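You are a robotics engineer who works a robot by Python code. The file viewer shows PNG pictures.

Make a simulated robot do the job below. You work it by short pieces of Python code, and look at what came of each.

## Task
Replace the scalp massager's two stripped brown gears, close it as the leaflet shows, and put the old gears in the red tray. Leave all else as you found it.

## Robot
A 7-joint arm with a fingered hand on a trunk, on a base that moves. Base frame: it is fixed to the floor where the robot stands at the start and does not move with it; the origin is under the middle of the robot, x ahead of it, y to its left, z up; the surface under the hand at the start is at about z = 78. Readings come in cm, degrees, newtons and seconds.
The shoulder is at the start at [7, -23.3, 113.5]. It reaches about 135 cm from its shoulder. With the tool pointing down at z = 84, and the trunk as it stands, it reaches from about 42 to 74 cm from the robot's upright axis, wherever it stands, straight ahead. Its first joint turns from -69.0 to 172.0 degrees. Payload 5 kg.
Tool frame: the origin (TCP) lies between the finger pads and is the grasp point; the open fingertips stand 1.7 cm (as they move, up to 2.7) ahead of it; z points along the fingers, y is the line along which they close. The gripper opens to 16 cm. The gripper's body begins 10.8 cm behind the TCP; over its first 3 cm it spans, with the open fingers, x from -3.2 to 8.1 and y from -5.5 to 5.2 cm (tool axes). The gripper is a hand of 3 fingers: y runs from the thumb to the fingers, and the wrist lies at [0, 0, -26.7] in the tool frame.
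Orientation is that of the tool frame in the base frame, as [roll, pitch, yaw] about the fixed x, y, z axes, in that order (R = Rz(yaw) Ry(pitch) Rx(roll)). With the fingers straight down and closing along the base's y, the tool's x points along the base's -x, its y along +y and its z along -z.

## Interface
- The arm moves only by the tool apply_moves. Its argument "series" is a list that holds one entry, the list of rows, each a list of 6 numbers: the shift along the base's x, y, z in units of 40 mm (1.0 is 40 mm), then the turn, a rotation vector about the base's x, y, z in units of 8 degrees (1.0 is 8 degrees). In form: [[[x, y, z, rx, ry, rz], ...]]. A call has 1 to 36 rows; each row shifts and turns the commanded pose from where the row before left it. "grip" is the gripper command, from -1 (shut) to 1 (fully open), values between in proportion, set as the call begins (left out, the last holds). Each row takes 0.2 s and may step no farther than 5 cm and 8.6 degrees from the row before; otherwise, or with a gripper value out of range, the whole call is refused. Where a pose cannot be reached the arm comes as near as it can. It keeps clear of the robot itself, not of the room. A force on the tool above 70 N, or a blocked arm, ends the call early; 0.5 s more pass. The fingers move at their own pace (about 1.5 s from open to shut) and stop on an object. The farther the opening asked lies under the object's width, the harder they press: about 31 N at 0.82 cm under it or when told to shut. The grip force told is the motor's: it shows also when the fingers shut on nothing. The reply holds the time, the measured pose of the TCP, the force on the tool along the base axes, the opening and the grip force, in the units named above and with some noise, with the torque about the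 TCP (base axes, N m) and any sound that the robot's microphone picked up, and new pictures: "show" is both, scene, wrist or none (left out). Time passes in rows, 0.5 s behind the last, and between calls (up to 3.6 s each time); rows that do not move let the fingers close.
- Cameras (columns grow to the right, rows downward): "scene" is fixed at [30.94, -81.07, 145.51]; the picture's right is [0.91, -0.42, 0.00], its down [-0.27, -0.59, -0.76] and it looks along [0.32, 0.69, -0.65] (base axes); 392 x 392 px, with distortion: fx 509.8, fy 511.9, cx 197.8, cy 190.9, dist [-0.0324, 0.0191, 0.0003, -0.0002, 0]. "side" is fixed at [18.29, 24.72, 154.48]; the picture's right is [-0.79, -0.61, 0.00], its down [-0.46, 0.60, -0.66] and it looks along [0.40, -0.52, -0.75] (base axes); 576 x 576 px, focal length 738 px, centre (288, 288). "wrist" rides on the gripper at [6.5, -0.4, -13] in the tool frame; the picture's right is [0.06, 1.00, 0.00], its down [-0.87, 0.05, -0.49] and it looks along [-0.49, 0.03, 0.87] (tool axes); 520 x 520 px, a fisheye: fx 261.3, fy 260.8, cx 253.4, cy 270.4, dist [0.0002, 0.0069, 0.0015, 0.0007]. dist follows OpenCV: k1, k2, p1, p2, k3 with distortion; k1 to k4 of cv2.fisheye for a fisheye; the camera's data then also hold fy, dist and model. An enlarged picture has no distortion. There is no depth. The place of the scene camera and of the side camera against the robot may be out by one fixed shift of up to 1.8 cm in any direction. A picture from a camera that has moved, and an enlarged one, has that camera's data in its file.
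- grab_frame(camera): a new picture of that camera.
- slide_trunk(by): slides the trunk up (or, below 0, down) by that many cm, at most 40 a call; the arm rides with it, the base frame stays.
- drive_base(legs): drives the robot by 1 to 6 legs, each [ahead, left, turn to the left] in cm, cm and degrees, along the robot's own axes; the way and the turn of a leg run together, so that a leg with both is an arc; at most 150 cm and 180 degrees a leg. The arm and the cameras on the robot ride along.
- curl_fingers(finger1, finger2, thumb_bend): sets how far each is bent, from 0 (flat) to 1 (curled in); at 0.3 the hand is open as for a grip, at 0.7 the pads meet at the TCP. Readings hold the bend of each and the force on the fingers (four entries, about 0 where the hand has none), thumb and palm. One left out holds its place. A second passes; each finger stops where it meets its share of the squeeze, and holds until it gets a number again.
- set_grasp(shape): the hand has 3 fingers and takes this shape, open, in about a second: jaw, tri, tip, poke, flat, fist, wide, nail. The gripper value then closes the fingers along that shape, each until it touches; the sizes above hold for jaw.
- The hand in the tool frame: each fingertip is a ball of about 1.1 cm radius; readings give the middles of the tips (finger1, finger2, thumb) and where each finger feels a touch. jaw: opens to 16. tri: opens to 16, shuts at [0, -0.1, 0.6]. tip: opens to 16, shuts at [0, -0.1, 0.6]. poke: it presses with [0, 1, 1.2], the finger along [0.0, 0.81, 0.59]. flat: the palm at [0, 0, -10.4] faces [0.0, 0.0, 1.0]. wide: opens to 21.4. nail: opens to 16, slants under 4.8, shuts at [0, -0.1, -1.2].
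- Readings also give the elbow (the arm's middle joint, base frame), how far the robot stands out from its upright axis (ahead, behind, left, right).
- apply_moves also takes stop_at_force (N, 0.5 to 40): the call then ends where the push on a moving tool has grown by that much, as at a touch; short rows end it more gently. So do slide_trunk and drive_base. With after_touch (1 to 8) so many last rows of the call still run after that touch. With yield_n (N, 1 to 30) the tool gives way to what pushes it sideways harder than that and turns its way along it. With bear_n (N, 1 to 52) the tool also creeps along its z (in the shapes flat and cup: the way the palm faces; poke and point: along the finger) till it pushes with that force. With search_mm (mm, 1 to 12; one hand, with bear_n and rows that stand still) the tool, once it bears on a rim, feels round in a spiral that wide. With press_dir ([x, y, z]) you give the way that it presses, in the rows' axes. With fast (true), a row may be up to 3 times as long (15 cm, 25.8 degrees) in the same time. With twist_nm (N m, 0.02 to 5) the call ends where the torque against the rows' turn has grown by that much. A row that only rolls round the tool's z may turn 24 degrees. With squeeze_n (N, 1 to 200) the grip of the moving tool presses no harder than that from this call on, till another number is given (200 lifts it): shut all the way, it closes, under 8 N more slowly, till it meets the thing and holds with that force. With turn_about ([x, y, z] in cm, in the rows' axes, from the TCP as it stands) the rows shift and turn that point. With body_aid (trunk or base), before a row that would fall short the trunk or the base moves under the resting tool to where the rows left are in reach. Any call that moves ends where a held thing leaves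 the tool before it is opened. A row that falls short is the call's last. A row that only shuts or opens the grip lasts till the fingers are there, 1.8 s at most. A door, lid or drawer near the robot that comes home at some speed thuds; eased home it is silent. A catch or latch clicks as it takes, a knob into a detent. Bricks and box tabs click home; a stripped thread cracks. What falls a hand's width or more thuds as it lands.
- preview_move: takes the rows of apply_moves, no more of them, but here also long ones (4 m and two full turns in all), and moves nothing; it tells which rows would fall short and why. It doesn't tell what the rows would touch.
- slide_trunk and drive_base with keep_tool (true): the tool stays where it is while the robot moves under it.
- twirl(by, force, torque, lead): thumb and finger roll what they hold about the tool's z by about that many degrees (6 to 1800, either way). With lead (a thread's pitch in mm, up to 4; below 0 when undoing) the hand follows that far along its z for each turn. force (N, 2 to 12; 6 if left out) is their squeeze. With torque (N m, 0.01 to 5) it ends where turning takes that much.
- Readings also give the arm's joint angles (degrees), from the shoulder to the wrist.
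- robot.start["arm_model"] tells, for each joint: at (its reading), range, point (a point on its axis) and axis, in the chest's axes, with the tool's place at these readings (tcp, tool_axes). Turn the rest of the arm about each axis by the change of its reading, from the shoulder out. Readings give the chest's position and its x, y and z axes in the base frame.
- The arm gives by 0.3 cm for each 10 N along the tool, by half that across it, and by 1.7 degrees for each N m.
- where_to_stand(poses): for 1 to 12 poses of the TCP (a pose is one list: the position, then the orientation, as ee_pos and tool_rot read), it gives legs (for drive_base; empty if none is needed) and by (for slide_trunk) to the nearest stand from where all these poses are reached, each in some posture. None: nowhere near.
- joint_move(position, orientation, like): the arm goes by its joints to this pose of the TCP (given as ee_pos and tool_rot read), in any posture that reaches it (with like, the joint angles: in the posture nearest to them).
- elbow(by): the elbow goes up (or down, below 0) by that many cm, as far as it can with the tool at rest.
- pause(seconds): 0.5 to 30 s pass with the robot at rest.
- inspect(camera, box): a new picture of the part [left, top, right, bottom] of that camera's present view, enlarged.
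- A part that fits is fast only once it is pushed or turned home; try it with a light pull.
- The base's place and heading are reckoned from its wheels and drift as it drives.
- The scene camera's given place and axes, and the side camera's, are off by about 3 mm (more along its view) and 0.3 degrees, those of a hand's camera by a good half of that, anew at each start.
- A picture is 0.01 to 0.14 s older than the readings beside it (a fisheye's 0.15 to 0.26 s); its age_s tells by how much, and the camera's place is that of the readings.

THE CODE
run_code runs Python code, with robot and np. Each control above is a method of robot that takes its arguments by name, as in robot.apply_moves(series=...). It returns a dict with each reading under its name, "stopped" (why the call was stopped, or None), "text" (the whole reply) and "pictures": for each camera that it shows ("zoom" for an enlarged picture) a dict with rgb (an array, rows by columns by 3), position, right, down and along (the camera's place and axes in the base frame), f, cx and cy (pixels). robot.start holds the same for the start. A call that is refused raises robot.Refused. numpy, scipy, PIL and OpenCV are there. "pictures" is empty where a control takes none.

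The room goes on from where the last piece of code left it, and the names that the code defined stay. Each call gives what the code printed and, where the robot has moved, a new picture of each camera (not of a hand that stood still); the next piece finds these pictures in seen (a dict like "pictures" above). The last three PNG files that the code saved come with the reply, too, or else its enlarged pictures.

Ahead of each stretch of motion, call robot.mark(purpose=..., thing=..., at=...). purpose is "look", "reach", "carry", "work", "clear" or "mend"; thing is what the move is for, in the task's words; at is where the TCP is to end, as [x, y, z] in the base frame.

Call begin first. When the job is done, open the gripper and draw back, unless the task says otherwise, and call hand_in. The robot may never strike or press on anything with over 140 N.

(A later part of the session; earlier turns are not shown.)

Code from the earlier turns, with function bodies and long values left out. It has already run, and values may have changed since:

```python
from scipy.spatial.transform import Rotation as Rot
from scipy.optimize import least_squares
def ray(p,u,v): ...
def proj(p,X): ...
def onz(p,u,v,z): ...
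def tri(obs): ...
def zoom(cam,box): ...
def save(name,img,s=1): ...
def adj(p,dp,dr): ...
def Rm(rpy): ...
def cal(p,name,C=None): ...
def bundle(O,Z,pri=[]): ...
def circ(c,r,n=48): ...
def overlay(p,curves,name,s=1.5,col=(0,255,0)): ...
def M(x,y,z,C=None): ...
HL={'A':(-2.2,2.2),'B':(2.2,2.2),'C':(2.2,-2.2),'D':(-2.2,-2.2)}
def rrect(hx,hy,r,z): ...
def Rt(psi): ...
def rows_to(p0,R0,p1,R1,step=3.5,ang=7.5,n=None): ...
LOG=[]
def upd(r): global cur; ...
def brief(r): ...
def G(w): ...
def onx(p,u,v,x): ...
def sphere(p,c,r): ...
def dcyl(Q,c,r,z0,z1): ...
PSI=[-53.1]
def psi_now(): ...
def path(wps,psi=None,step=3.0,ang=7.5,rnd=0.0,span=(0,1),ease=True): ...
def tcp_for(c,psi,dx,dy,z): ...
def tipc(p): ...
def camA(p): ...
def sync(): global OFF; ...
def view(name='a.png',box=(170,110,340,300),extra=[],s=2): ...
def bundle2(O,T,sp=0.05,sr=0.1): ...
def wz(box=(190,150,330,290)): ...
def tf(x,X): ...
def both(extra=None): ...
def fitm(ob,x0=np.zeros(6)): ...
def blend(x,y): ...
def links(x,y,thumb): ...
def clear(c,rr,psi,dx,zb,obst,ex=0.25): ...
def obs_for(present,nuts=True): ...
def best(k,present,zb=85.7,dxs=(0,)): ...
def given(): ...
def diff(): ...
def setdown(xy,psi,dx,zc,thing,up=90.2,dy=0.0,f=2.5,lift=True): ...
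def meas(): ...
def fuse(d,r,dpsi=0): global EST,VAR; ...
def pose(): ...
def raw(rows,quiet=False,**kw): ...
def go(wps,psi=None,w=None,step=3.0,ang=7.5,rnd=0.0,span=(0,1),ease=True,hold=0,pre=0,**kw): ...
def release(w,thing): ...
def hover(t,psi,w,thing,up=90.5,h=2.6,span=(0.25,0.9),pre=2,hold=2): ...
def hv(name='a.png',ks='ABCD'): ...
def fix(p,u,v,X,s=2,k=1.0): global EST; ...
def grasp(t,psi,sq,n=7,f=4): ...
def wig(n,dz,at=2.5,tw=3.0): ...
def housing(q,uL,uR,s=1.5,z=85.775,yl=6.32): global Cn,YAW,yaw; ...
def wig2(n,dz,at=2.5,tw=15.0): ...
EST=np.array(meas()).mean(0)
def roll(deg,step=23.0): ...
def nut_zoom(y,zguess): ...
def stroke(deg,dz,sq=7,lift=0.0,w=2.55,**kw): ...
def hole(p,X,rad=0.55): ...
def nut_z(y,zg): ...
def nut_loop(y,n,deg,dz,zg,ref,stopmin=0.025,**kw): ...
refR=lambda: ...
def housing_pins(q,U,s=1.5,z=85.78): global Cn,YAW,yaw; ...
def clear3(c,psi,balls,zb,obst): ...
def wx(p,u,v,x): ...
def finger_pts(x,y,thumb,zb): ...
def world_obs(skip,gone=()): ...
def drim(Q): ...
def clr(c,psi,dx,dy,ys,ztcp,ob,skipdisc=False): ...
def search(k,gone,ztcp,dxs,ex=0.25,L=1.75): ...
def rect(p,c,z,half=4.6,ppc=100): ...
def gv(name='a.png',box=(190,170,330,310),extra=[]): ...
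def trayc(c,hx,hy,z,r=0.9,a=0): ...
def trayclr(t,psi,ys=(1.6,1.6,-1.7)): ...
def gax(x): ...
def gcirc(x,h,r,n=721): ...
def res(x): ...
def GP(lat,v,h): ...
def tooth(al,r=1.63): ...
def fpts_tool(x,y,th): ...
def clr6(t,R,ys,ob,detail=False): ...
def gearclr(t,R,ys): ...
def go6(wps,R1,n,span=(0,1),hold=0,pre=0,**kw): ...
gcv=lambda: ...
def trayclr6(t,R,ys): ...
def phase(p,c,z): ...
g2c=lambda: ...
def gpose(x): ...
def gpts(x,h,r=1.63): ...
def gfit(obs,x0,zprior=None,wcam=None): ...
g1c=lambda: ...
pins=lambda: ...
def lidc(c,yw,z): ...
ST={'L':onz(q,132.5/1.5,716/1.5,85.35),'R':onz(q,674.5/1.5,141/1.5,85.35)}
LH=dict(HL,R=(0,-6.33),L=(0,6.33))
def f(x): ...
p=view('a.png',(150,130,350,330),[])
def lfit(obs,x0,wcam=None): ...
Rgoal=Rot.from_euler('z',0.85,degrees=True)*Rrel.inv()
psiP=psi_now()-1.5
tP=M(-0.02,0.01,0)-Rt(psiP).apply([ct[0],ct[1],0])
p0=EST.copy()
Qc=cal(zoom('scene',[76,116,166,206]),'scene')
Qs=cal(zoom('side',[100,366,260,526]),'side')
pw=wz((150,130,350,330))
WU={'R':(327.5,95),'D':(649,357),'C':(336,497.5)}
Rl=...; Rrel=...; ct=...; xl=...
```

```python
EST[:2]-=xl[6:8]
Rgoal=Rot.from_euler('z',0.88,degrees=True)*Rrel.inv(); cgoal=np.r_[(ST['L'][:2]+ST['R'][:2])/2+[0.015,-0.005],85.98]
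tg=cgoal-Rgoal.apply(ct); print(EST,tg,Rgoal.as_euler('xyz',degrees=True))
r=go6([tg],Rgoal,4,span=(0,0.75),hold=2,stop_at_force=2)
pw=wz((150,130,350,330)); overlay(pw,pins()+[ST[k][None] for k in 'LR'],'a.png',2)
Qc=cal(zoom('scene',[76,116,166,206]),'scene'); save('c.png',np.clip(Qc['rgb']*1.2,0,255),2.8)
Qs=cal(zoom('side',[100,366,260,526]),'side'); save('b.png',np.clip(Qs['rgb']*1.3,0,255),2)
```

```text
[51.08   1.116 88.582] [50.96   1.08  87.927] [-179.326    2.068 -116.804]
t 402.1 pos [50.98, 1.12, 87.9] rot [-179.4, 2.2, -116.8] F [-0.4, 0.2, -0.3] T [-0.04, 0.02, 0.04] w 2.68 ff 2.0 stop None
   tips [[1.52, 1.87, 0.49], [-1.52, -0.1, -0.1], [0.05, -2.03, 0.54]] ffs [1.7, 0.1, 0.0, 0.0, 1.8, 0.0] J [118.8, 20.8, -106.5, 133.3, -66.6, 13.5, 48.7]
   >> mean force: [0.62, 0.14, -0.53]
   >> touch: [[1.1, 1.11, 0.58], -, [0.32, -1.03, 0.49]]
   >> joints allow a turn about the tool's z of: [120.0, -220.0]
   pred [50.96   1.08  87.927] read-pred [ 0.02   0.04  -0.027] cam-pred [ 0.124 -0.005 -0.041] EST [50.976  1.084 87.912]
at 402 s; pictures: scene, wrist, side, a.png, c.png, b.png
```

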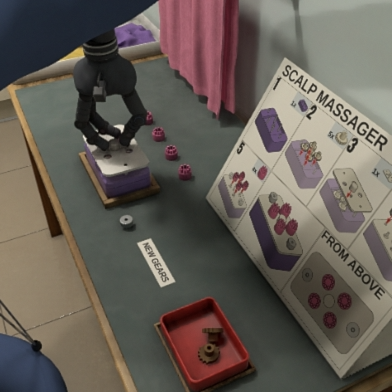

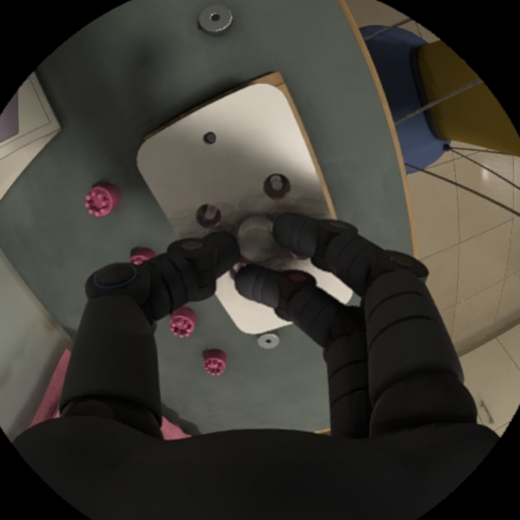

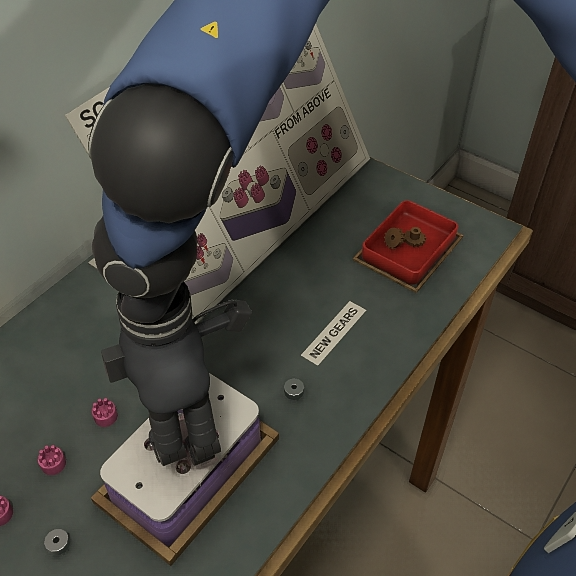

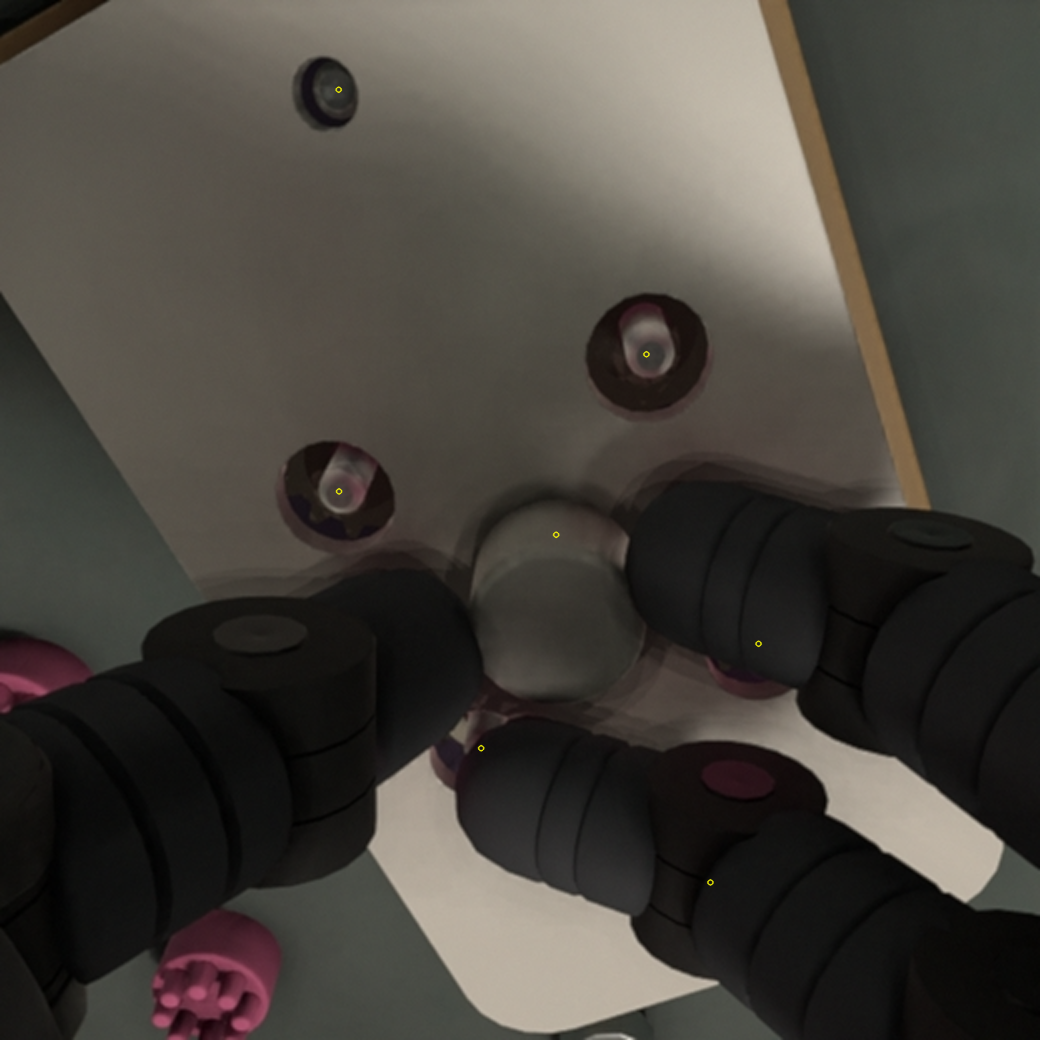

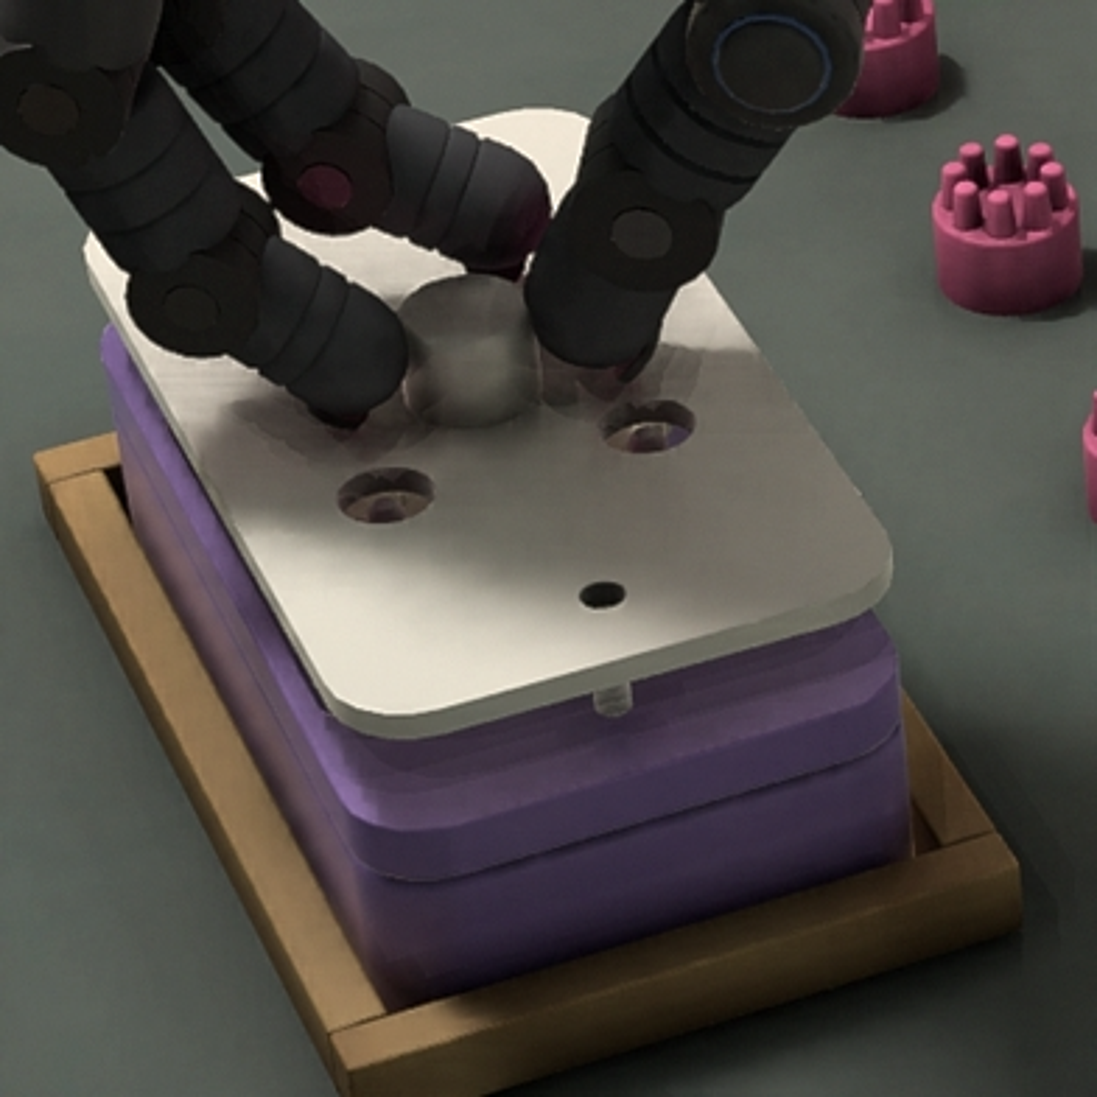

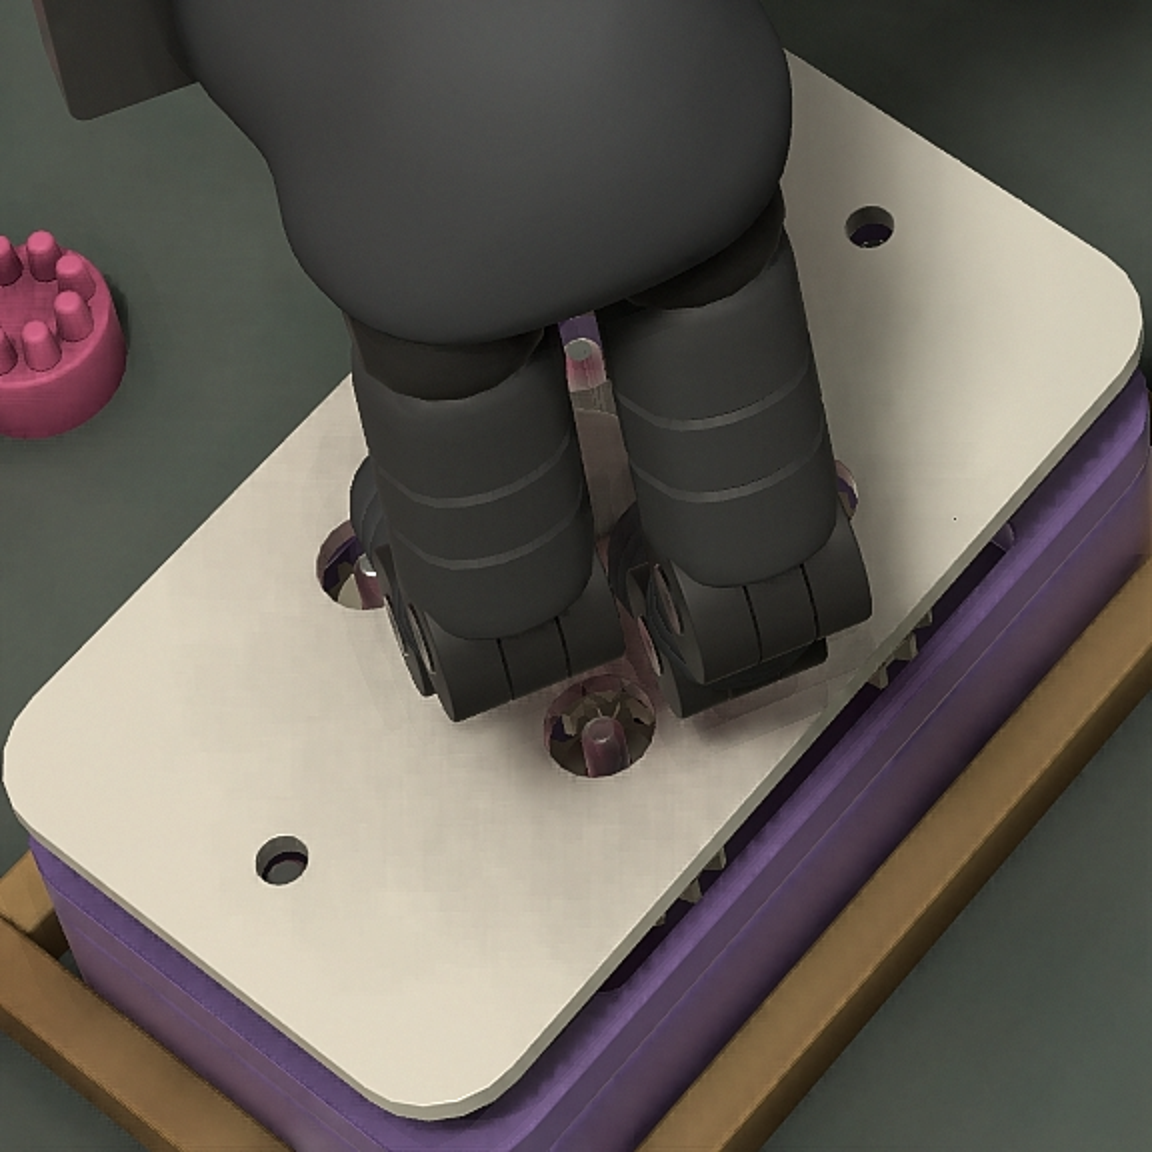

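```python
fix(pw,650,356,M(*HL['D'],85.78)); pw=wz((150,130,350,330))
WU={'R':(325.5,93.5),'D':(649,356),'C':(335.5,497)}
xl,Rl,ct,Rrel=lfit([(pw,2,WU),(Qc,2.8,{'R':(603,594),'D':(385.5,495),'C':(650,425)}),(Qs,2,{'R':(870,227),'L':(282,860),'A':(600,725)})],[50.7,0.5,86.0],pw)
E=[xl[:3]+Rl.apply([0,y,-0.38])-ST[k] for k,y in(('L',6.33),('R',-6.33))]; print(E)
if max(np.hypot(*e[:2]) for e in E)<0.12:
    m=-(E[0]+E[1])/2*0.6
    r=raw([[m[0]/4,m[1]/4,-0.1/4,0,0,0]]+[[0,0,-0.17/4,0,0,0]]*10+[[0]*6]*2,stop_at_force=2.0)
    pw=wz((150,130,350,330)); overlay(pw,pins()+[ST[k][None] for k in 'LR'],'a.png',2)
    Qc=cal(zoom('scene',[76,116,166,206]),'scene'); save('c.png',np.clip(Qc['rgb']*1.2,0,255),2.8)
    Qs=cal(zoom('side',[100,366,260,526]),'side'); save('b.png',np.clip(Qs['rgb']*1.3,0,255),2)
```

```text
fix [ 0.034 -0.037  0.   ]
lid top centre [50.687  0.536 85.886] rx,ry,yaw [-1.283  0.035  0.855] camoff [ 0.021 -0.02 ] rms 1.1676957601997235
in tool [0.688 0.05  2.   ]
[array([ 0.051, -0.034,  0.015]), array([ 0.042, -0.034,  0.298])]
t 405.1 pos [51.12, 0.95, 86.24] rot [-179.4, 2.2, -116.7] F [-2.1, -0.6, 1.0] T [-0.04, -0.03, 0.05] w 2.63 ff 3.5 stop stopped in row 12: the force on the tool changed by as much as was asked; the commanded pose now lies on the row's line, as far along as the tool got
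   tips [[1.52, 1.87, 0.49], [-1.55, -0.14, -0.17], [0.05, -2.03, 0.54]] ffs [1.9, 1.6, 0.1, 0.1, 2.9, 0.0] J [117.8, 20.3, -107.7, 133.2, -65.9, 11.7, 48.6]
   >> touch: [[1.1, 1.13, 0.54], [-2.1, -0.66, 0.89], [0.45, -1.28, 1.05]]
   >> joints allow a turn about the tool's z of: [120.0, -220.0]
   >> stopped in row 12: the force on the tool changed by as much as was asked; the commanded pose now lies on the row's line, as far along as the tool got
   pred [50.982  1.068 86.112] read-pred [ 0.138 -0.118  0.128] cam-pred [ 0.071 -0.037  0.194] EST [51.007  1.049 86.272]
at 405 s; pictures: scene, wrist, side, a.png, c.png, b.png
```

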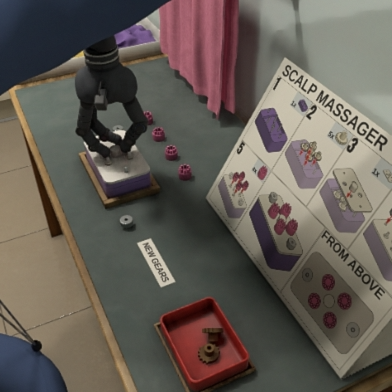

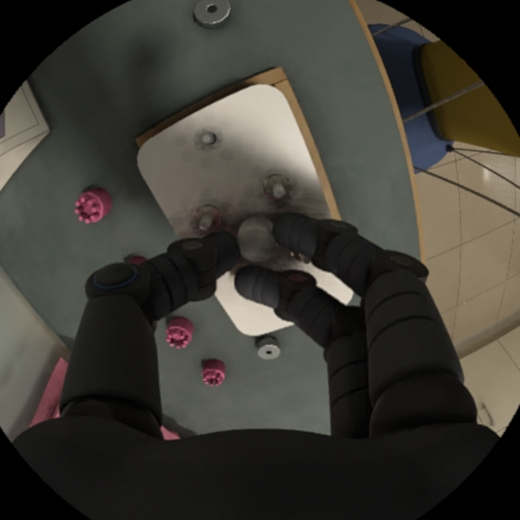

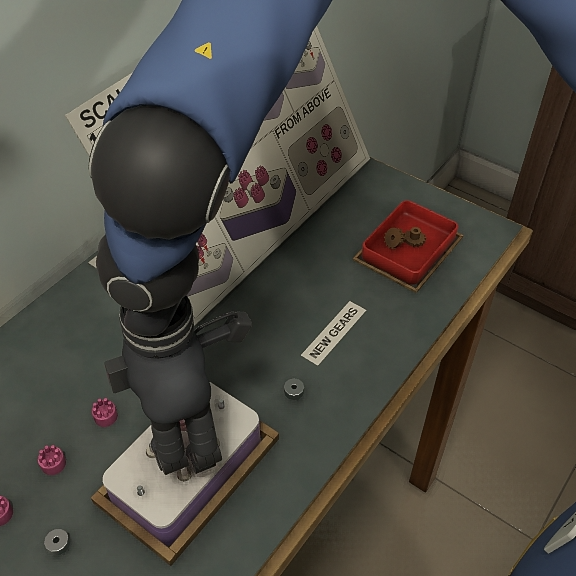

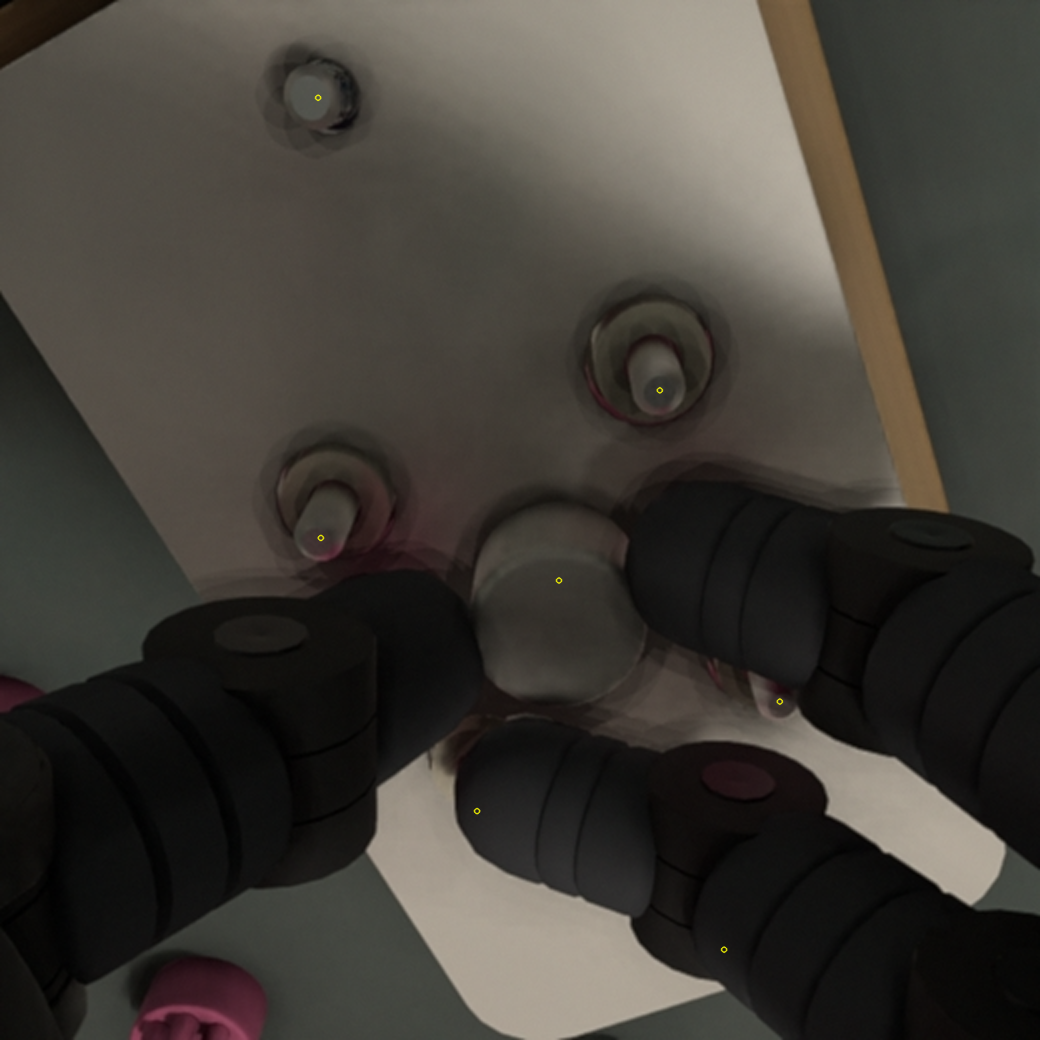

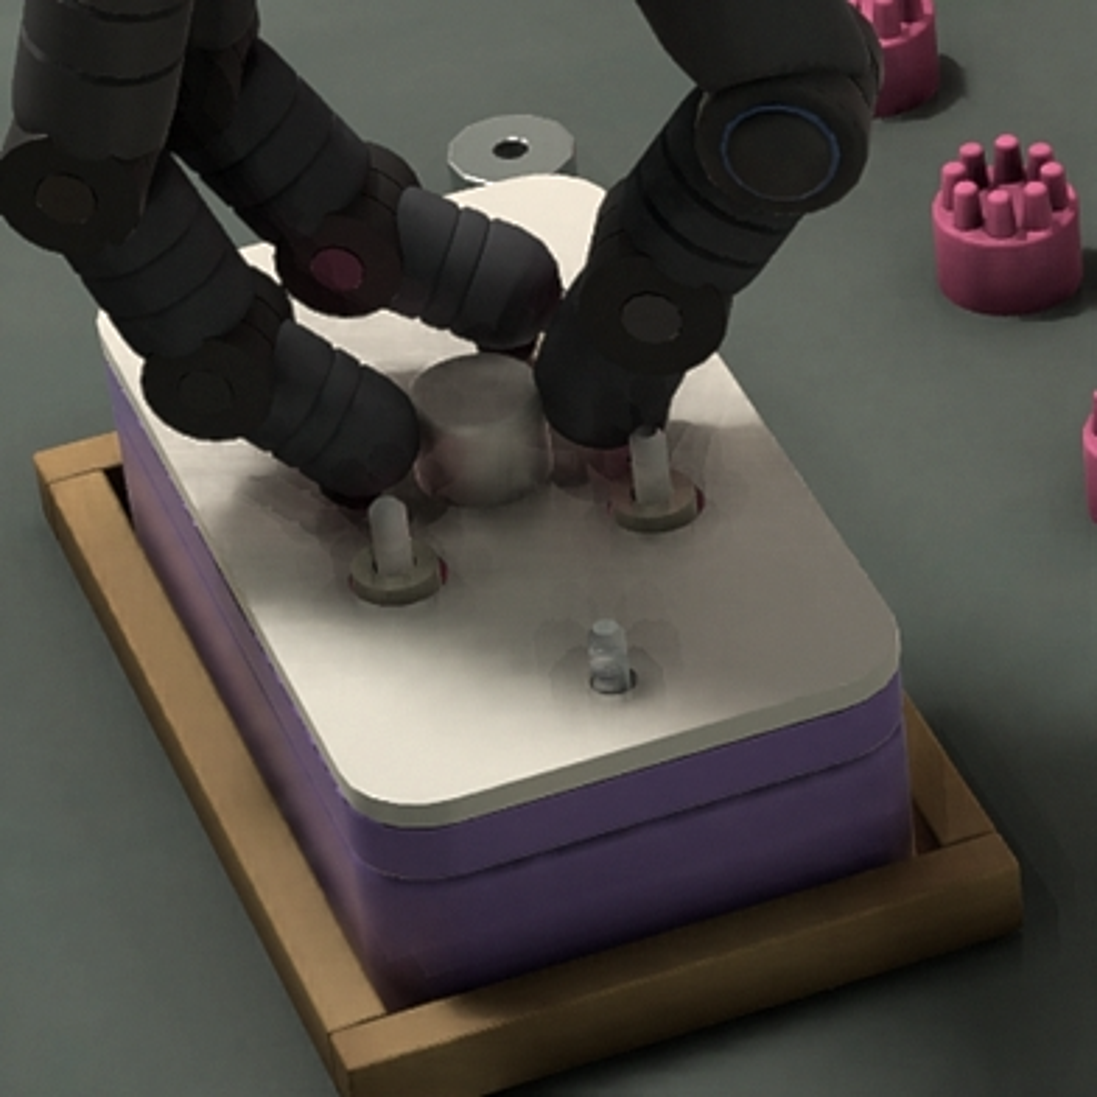

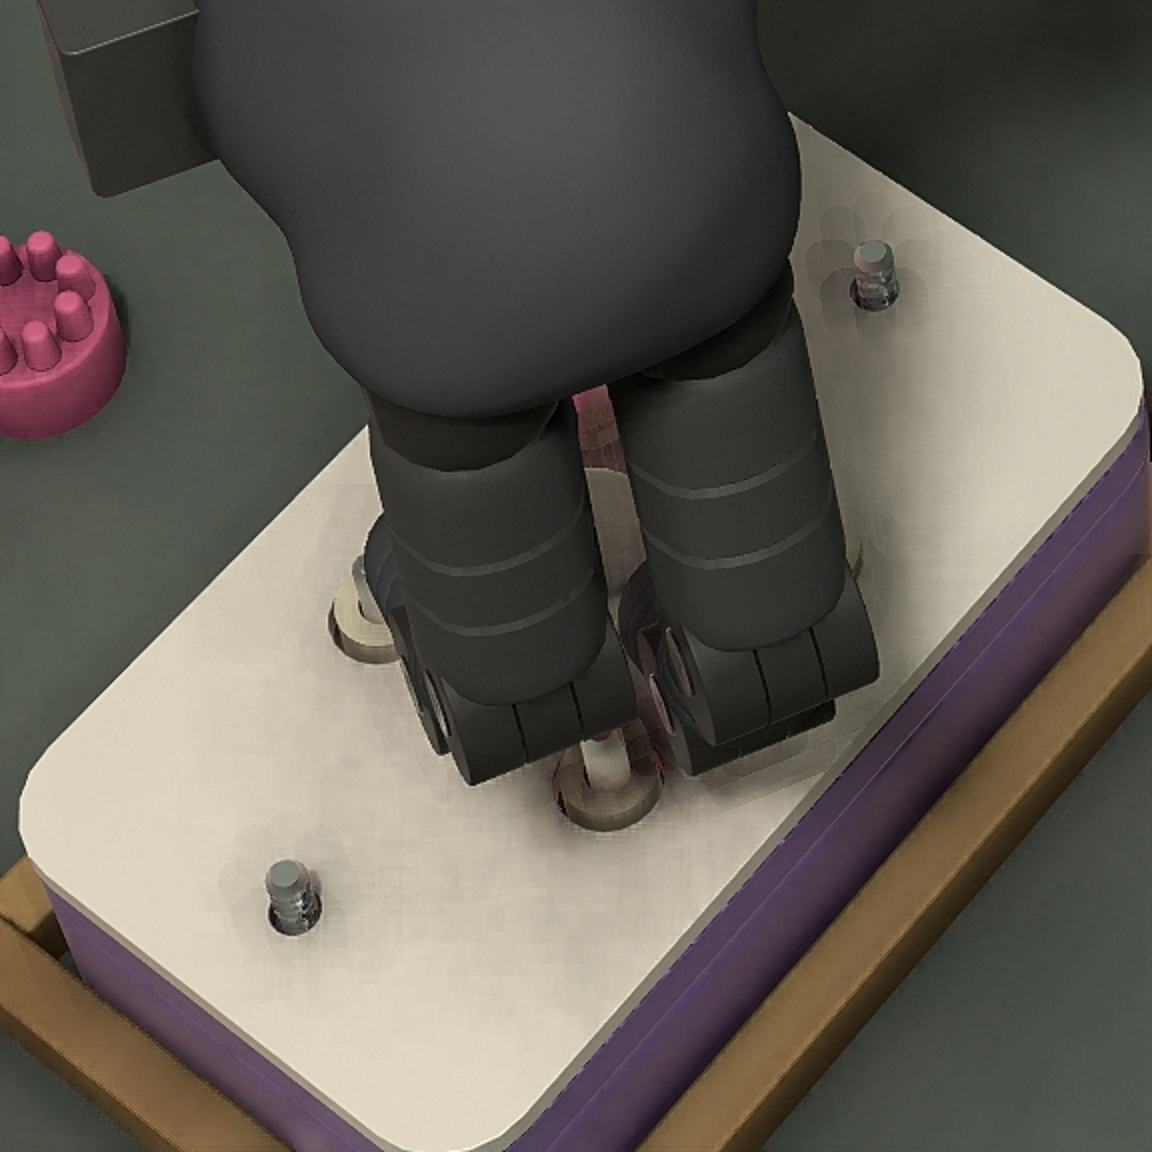

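```python
robot.mark(purpose='clear',thing='lid',at=[EST[0],EST[1],89])
r=upd(robot.curl_fingers(finger1=0.638,thumb_bend=0.645)); brief(r)
Qc=cal(zoom('scene',[76,116,166,206]),'scene'); overlay(Qc,[rrect(4.6,8.0,1.4,84.21)],'c.png',2.8)
for L in LOG:
    if 95<L.get('t',0)<268:
        ex=[l for l in L['text'].split('\n') if l.strip() and not l.startswith(('t:','ee_pos','tool_rot','ft_force','ft_torque','gripper_width','finger_force','shape','bend','finger forces','fingertips','joint','elbow','trunk travel','robot x','stands out','chest','touch','mean force'))]
        print(L['t'],L['ee_pos'],L['tool_rot'][2],L['ft_force'][2],L['ft_torque'][2],L['finger_force'],[e[:150] for e in ex])
```

```text
t 406.2 pos [51.09, 0.97, 86.24] rot [-179.5, 2.2, -116.7] F [-1.9, -0.8, -0.5] T [-0.01, 0.02, 0.05] w 3.77 ff 1.0 stop None
   tips [[1.43, 2.47, 0.43], [-1.55, -0.14, -0.17], [0.02, -2.49, 0.46]] ffs [0.1, 3.1, 0.1, 0.1, 0.0, 0.0] J [117.8, 20.3, -107.7, 133.2, -65.9, 11.7, 48.6]
   >> mean force: [-2.2, -0.24, 0.1]
   >> touch: [-, [-2.1, -0.6, 0.91], -]
95.2 [63.11, 9.06, 81.98] 9.9 -0.2 0.02 6.2 []
96.8 [63.05, 9.25, 80.93] 10.0 -0.2 0.0 6.0 ["stopped in row 5: the force on the tool changed by as much as was asked; the commanded pose now lies on the row's line, as far along as the tool got"]
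101.7 [52.86, 2.84, 88.96] 69.1 -0.4 0.01 0.1 []
103.2 [52.62, 2.5, 86.42] 69.1 -0.4 0.01 0.0 []
105.5 [52.61, 2.5, 86.39] 69.0 0.4 -0.01 9.9 []
110.2 [52.73, 2.44, 87.15] 68.8 -1.8 -0.01 11.0 []
112.5 [52.8, 2.66, 88.1] 68.9 0.4 0.03 10.5 ['heard: pop']
113.2 [52.83, 2.58, 88.41] 68.9 -0.5 -0.02 4.4 []
116.0 [62.95, 16.77, 81.97] 35.1 0.0 -0.02 3.9 []
117.8 [62.98, 16.37, 81.1] 35.1 0.4 -0.02 5.1 ["stopped in row 6: the force on the tool changed by as much as was asked; the commanded pose now lies on the row's line, as far along as the tool got"]
123.5 [50.58, 6.8, 88.35] -95.3 -0.5 0.03 0.0 []
125.2 [50.73, 6.86, 86.24] -94.8 1.1 -0.04 0.0 ["stopped in row 3: the force on the tool changed by as much as was asked; the commanded pose now lies on the row's line, as far along as the tool got"]
158.2 [50.5, 6.74, 86.28] 85.0 -0.6 -0.02 0.0 ['fingers rolled: -360.0', 'strokes: 5']
162.4 [50.46, 6.76, 86.33] 144.9 0.0 -0.05 0.0 []
166.8 [50.6, 6.87, 86.33] 85.3 2.9 -0.01 6.6 []
171.3 [50.55, 6.82, 86.29] 145.0 -0.1 0.01 0.1 []
176.1 [50.61, 6.9, 86.33] 85.3 -0.1 -0.03 7.1 []
177.3 [50.57, 6.88, 86.61] 85.0 -1.9 -0.04 6.6 []
177.9 [50.54, 6.72, 86.51] 85.0 -2.5 0.03 7.2 []
182.8 [50.56, 6.76, 86.53] 145.3 0.6 0.01 0.1 []
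187.1 [50.52, 6.73, 86.56] 85.5 1.0 -0.05 7.0 []
192.0 [50.58, 6.6, 86.4] 145.1 0.5 -0.01 0.2 []
196.4 [50.58, 6.56, 86.38] 85.4 0.8 0.01 4.6 []
200.9 [50.55, 6.84, 86.56] 145.0 -1.4 -0.06 0.1 []
205.6 [50.51, 6.71, 86.33] 85.5 -0.2 0.02 7.3 []
206.8 [50.56, 6.88, 86.79] 85.3 -0.4 0.03 7.3 []
207.7 [50.55, 6.91, 87.7] 85.3 0.3 0.0 3.6 []
211.8 [55.58, 14.99, 82.08] -40.3 -0.7 -0.02 5.4 []
213.5 [55.62, 14.85, 81.07] -39.9 0.4 0.02 5.1 ["stopped in row 6: the force on the tool changed by as much as was asked; the commanded pose now lies on the row's line, as far along as the tool got"]
220.1 [50.77, -5.93, 88.36] 144.9 -0.5 0.0 0.1 []
221.6 [50.83, -5.95, 86.28] 145.1 0.0 -0.02 0.0 []
226.9 [50.76, -6.03, 86.32] 85.3 1.2 -0.02 13.2 []
232.1 [50.85, -5.76, 86.29] 144.9 0.4 0.02 0.0 []
236.8 [50.84, -5.77, 86.29] 85.2 0.6 -0.03 5.8 []
241.6 [50.76, -5.77, 86.34] 145.0 -0.7 -0.01 0.1 []
246.2 [50.92, -5.84, 86.29] 85.3 0.3 -0.06 5.6 []
250.9 [50.85, -5.84, 86.44] 144.8 0.4 -0.02 0.1 []
255.5 [50.9, -5.84, 86.44] 85.3 0.8 0.0 6.2 []
260.3 [50.95, -5.81, 86.47] 144.9 0.5 -0.02 0.1 []
265.1 [50.65, -5.83, 86.67] 85.1 -0.1 -0.01 5.8 []
266.2 [50.89, -5.84, 86.91] 85.0 -0.9 -0.01 6.2 []
267.2 [50.83, -5.92, 87.76] 85.0 -0.7 0.04 5.1 []
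at 406 s; pictures: scene, wrist, side, c.png
```

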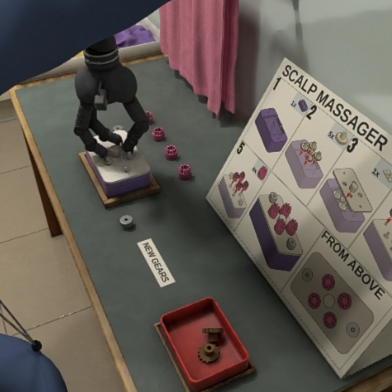

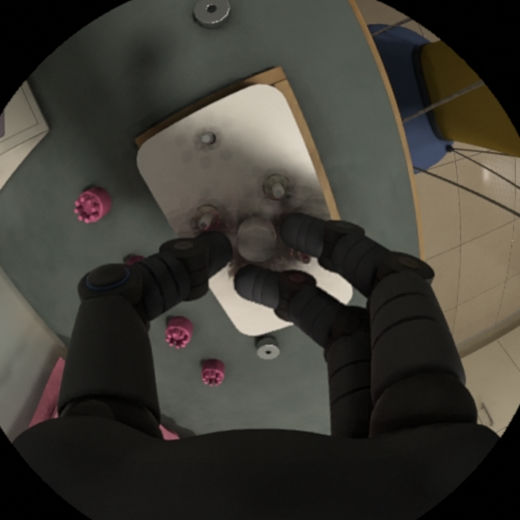

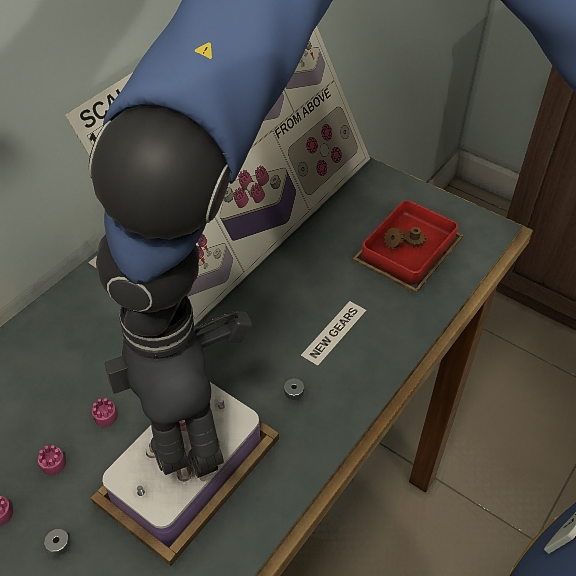

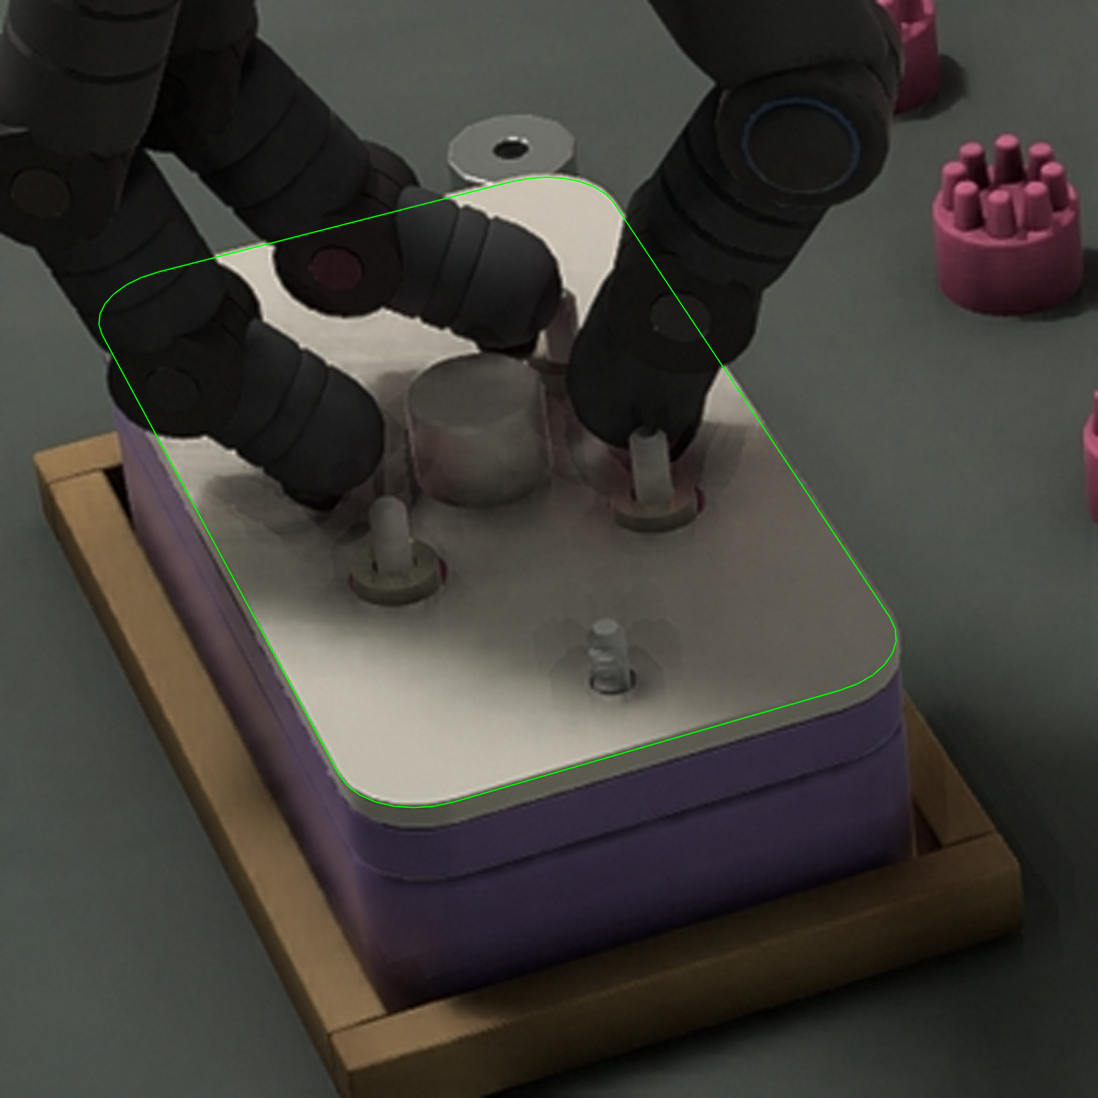

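```python
r=raw([[0,0,z/4,0,0,0] for z in (0.5,0.9,1.0)],quiet=True); print(r['stopped'],EST)
if r['stopped']: r=go([[EST[0],EST[1],88.6]],PSI[0],step=1.2,quiet=True)
qn=cal(zoom('side',[8,492,92,576]),'side'); qc=cal(zoom('scene',[98,110,138,150]),'scene')
NL=np.array([55.5,14.95,80.77])
nutc=lambda c:[circ(c,1.2),circ(c,0.3)]
overlay(qn,nutc(NL),'b.png',1.2)
psiN=185; tN=tcp_for(NL,psiN,0,-0.05,81.2); p0=EST.copy()
robot.mark(purpose='reach',thing='thumb nut',at=list(tN))
r=go([p0+[0,0,0.8],[tN[0],tN[1],89.3],tN+[0,0,2.1]],psiN,w=2.6,step=2.6,ang=8.2,rnd=2.0,span=(0.04,0.8),hold=2,squeeze_n=200)
p=view('a.png',(190,170,330,310),nutc(NL))
q=cal(zoom('side',[120,380,250,510]),'side'); overlay(q,pins()[:4]+[ST[k][None] for k in 'LR']+[rrect(4.6,8.0,1.4,84.21)],'c.png',1.5)
```

```text
None [51.034  1.042 88.657]
t 411.2 pos [55.48, 14.85, 83.16] rot [179.9, -0.1, 5.0] F [0.0, 0.9, 0.4] T [-0.01, 0.03, 0.01] w 2.5 ff 0.0 stop None
   tips [[1.55, 2.32, 0.64], [-1.55, 2.3, 0.58], [0.02, -2.49, 0.46]] ffs [0.0, 0.1, 0.1, 0.0, 0.0, 0.0] J [119.7, 3.1, -114.0, 117.0, -57.4, 16.6, -72.5]
   >> mean force: [-0.17, 0.13, -0.38]
   >> joints allow a turn about the tool's z of: [250.0, -100.0]
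   pred [55.504 14.9   83.3  ] read-pred [-0.024 -0.05  -0.14 ] cam-pred [ 0.109 -0.238 -0.2  ] EST [55.537 14.787 83.165]
at 411 s; pictures: scene, wrist, side, b.png, a.png, c.png
```

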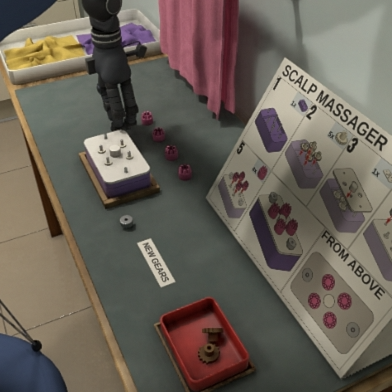

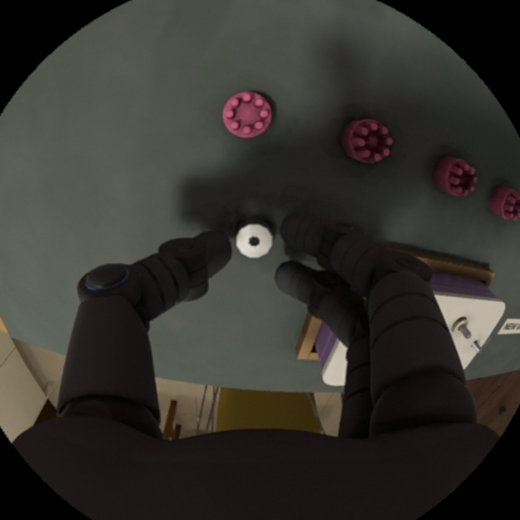

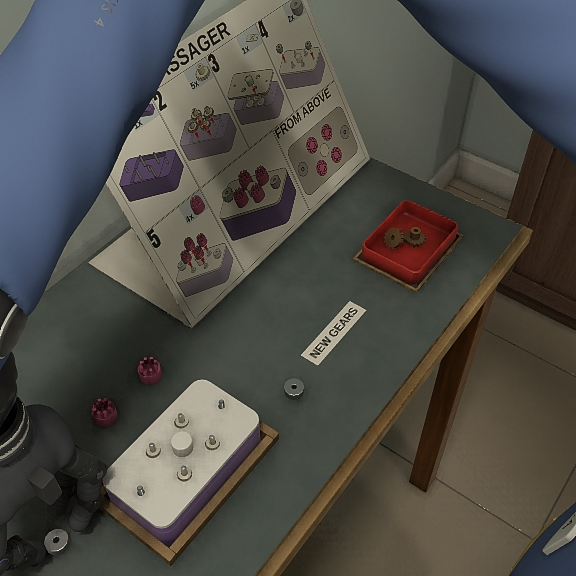

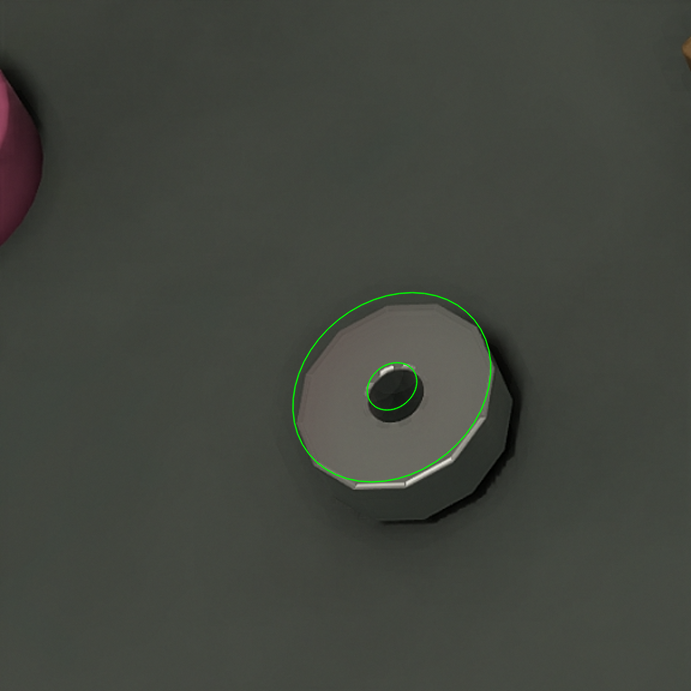

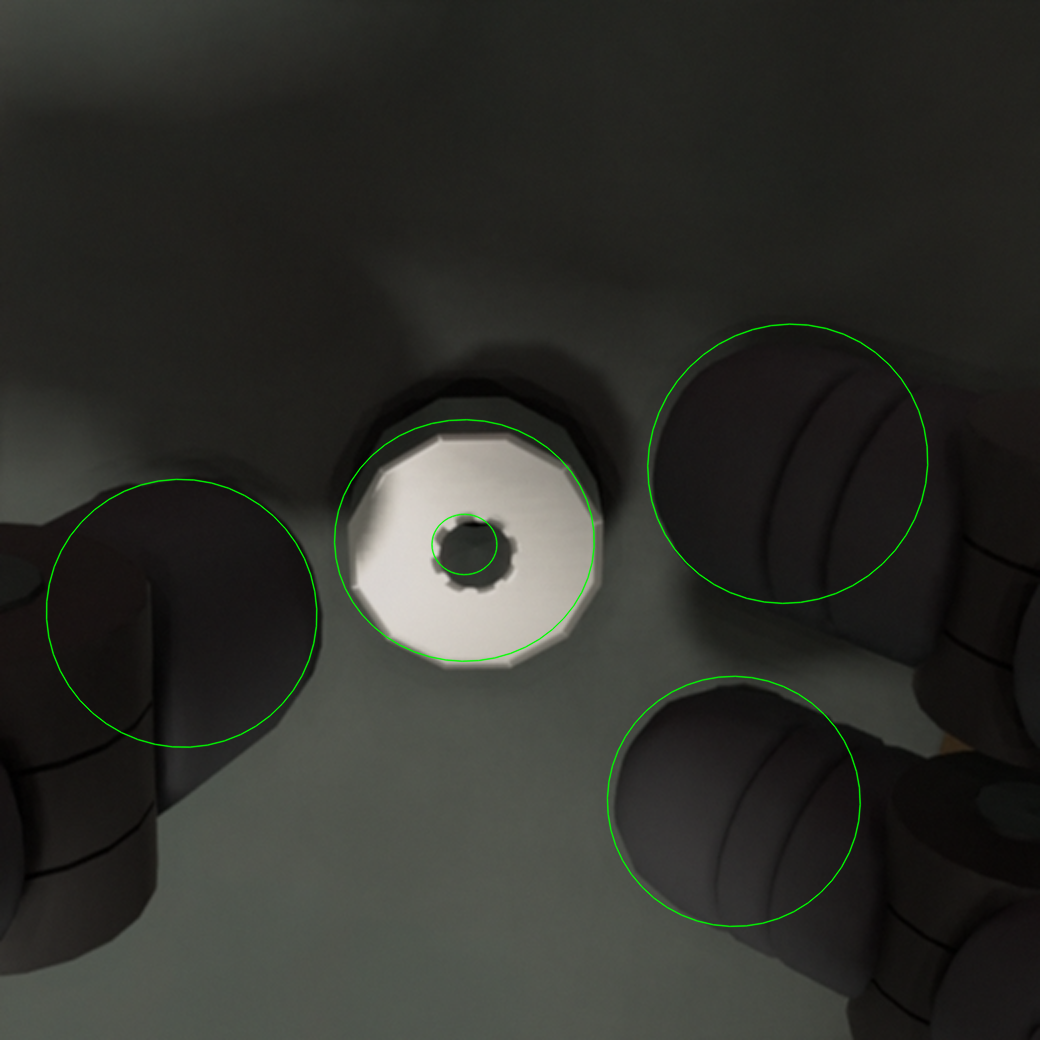

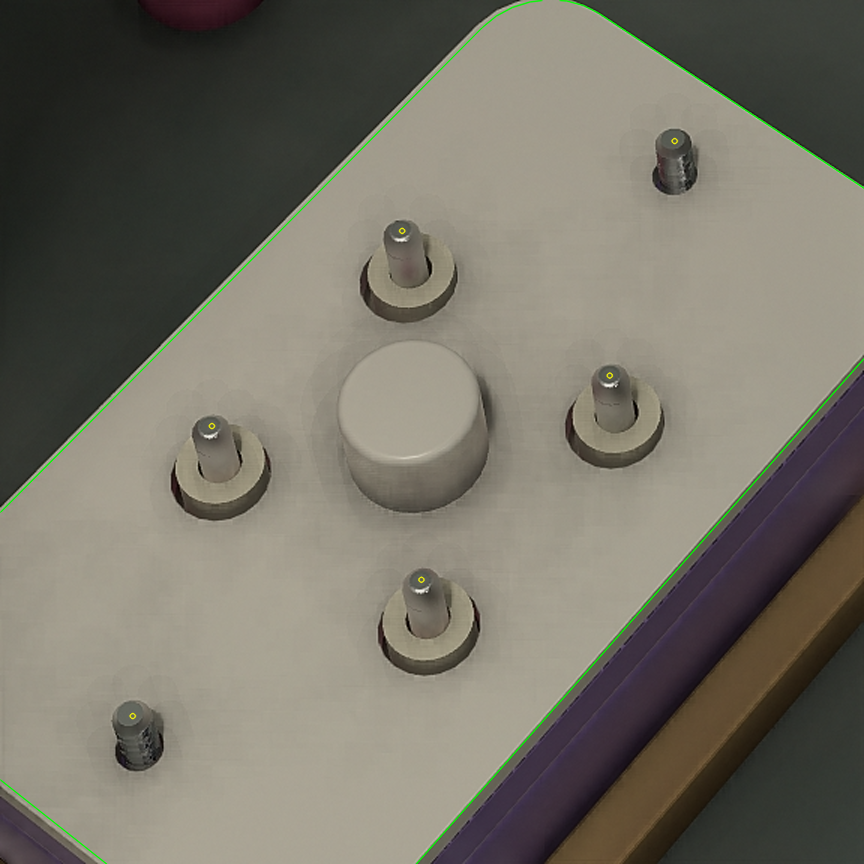

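```python
NL=onz(qn,396/1.2,393/1.2,80.77); print(NL); fix(p,475,553,NL)
tN=tcp_for(NL,psiN,0,-0.05,81.2)
r=go([tN+[0,0,1.4],tN],psiN,step=0.55,ease=False,span=(0,0.3),stop_at_force=2.5)
r=raw([[0]*6]*6,grip=-1,squeeze_n=6)
p=view('a.png',(190,170,330,310),nutc(NL))
qn=cal(zoom('side',[8,492,92,576]),'side'); overlay(qn,nutc(NL),'b.png',1.2)
```

```text
[55.392 14.974 80.77 ]
fix [-0.041  0.134  0.   ]
t 412.4 pos [55.42, 14.93, 81.19] rot [-180.0, -0.1, 5.0] F [-0.9, 0.2, -0.5] T [0.01, -0.01, 0.0] w 2.5 ff 0.1 stop None
   tips [[1.55, 2.32, 0.64], [-1.55, 2.3, 0.58], [0.02, -2.49, 0.46]] ffs [0.1, 0.0, 0.0, 0.0, 0.0, 0.0] J [118.3, 2.6, -114.8, 117.0, -57.1, 14.9, -72.4]
   >> joints allow a turn about the tool's z of: [250.0, -100.0]
   pred [55.397 14.925 81.2  ] read-pred [ 0.023  0.005 -0.01 ] cam-pred [-0.046 -0.15   0.089] EST [55.394 14.907 81.219]
t 414.5 pos [55.44, 14.94, 81.22] rot [-180.0, -0.1, 5.0] F [-0.3, 0.1, 0.0] T [-0.01, -0.05, -0.01] w 1.05 ff 5.1 stop None
   tips [[1.45, 1.69, 0.73], [-1.52, 1.71, 0.6], [-0.01, -1.66, 0.49]] ffs [3.1, 1.3, 0.0, 0.0, 4.9, 0.1] J [118.3, 2.6, -114.8, 117.0, -57.1, 14.9, -72.4]
   >> mean force: [-0.01, 0.32, 0.47]
   >> touch: [[0.95, 1.03, 0.6], [-0.95, 1.06, 0.57], [0.03, -0.75, 0.54]]
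   >> joints allow a turn about the tool's z of: [250.0, -100.0]
   pred [55.394 14.907 81.219] read-pred [0.046 0.033 0.001] cam-pred [-0.023 -0.122  0.11 ] EST [55.397 14.896 81.239]
at 415 s; pictures: scene, wrist, side, a.png, b.png
```

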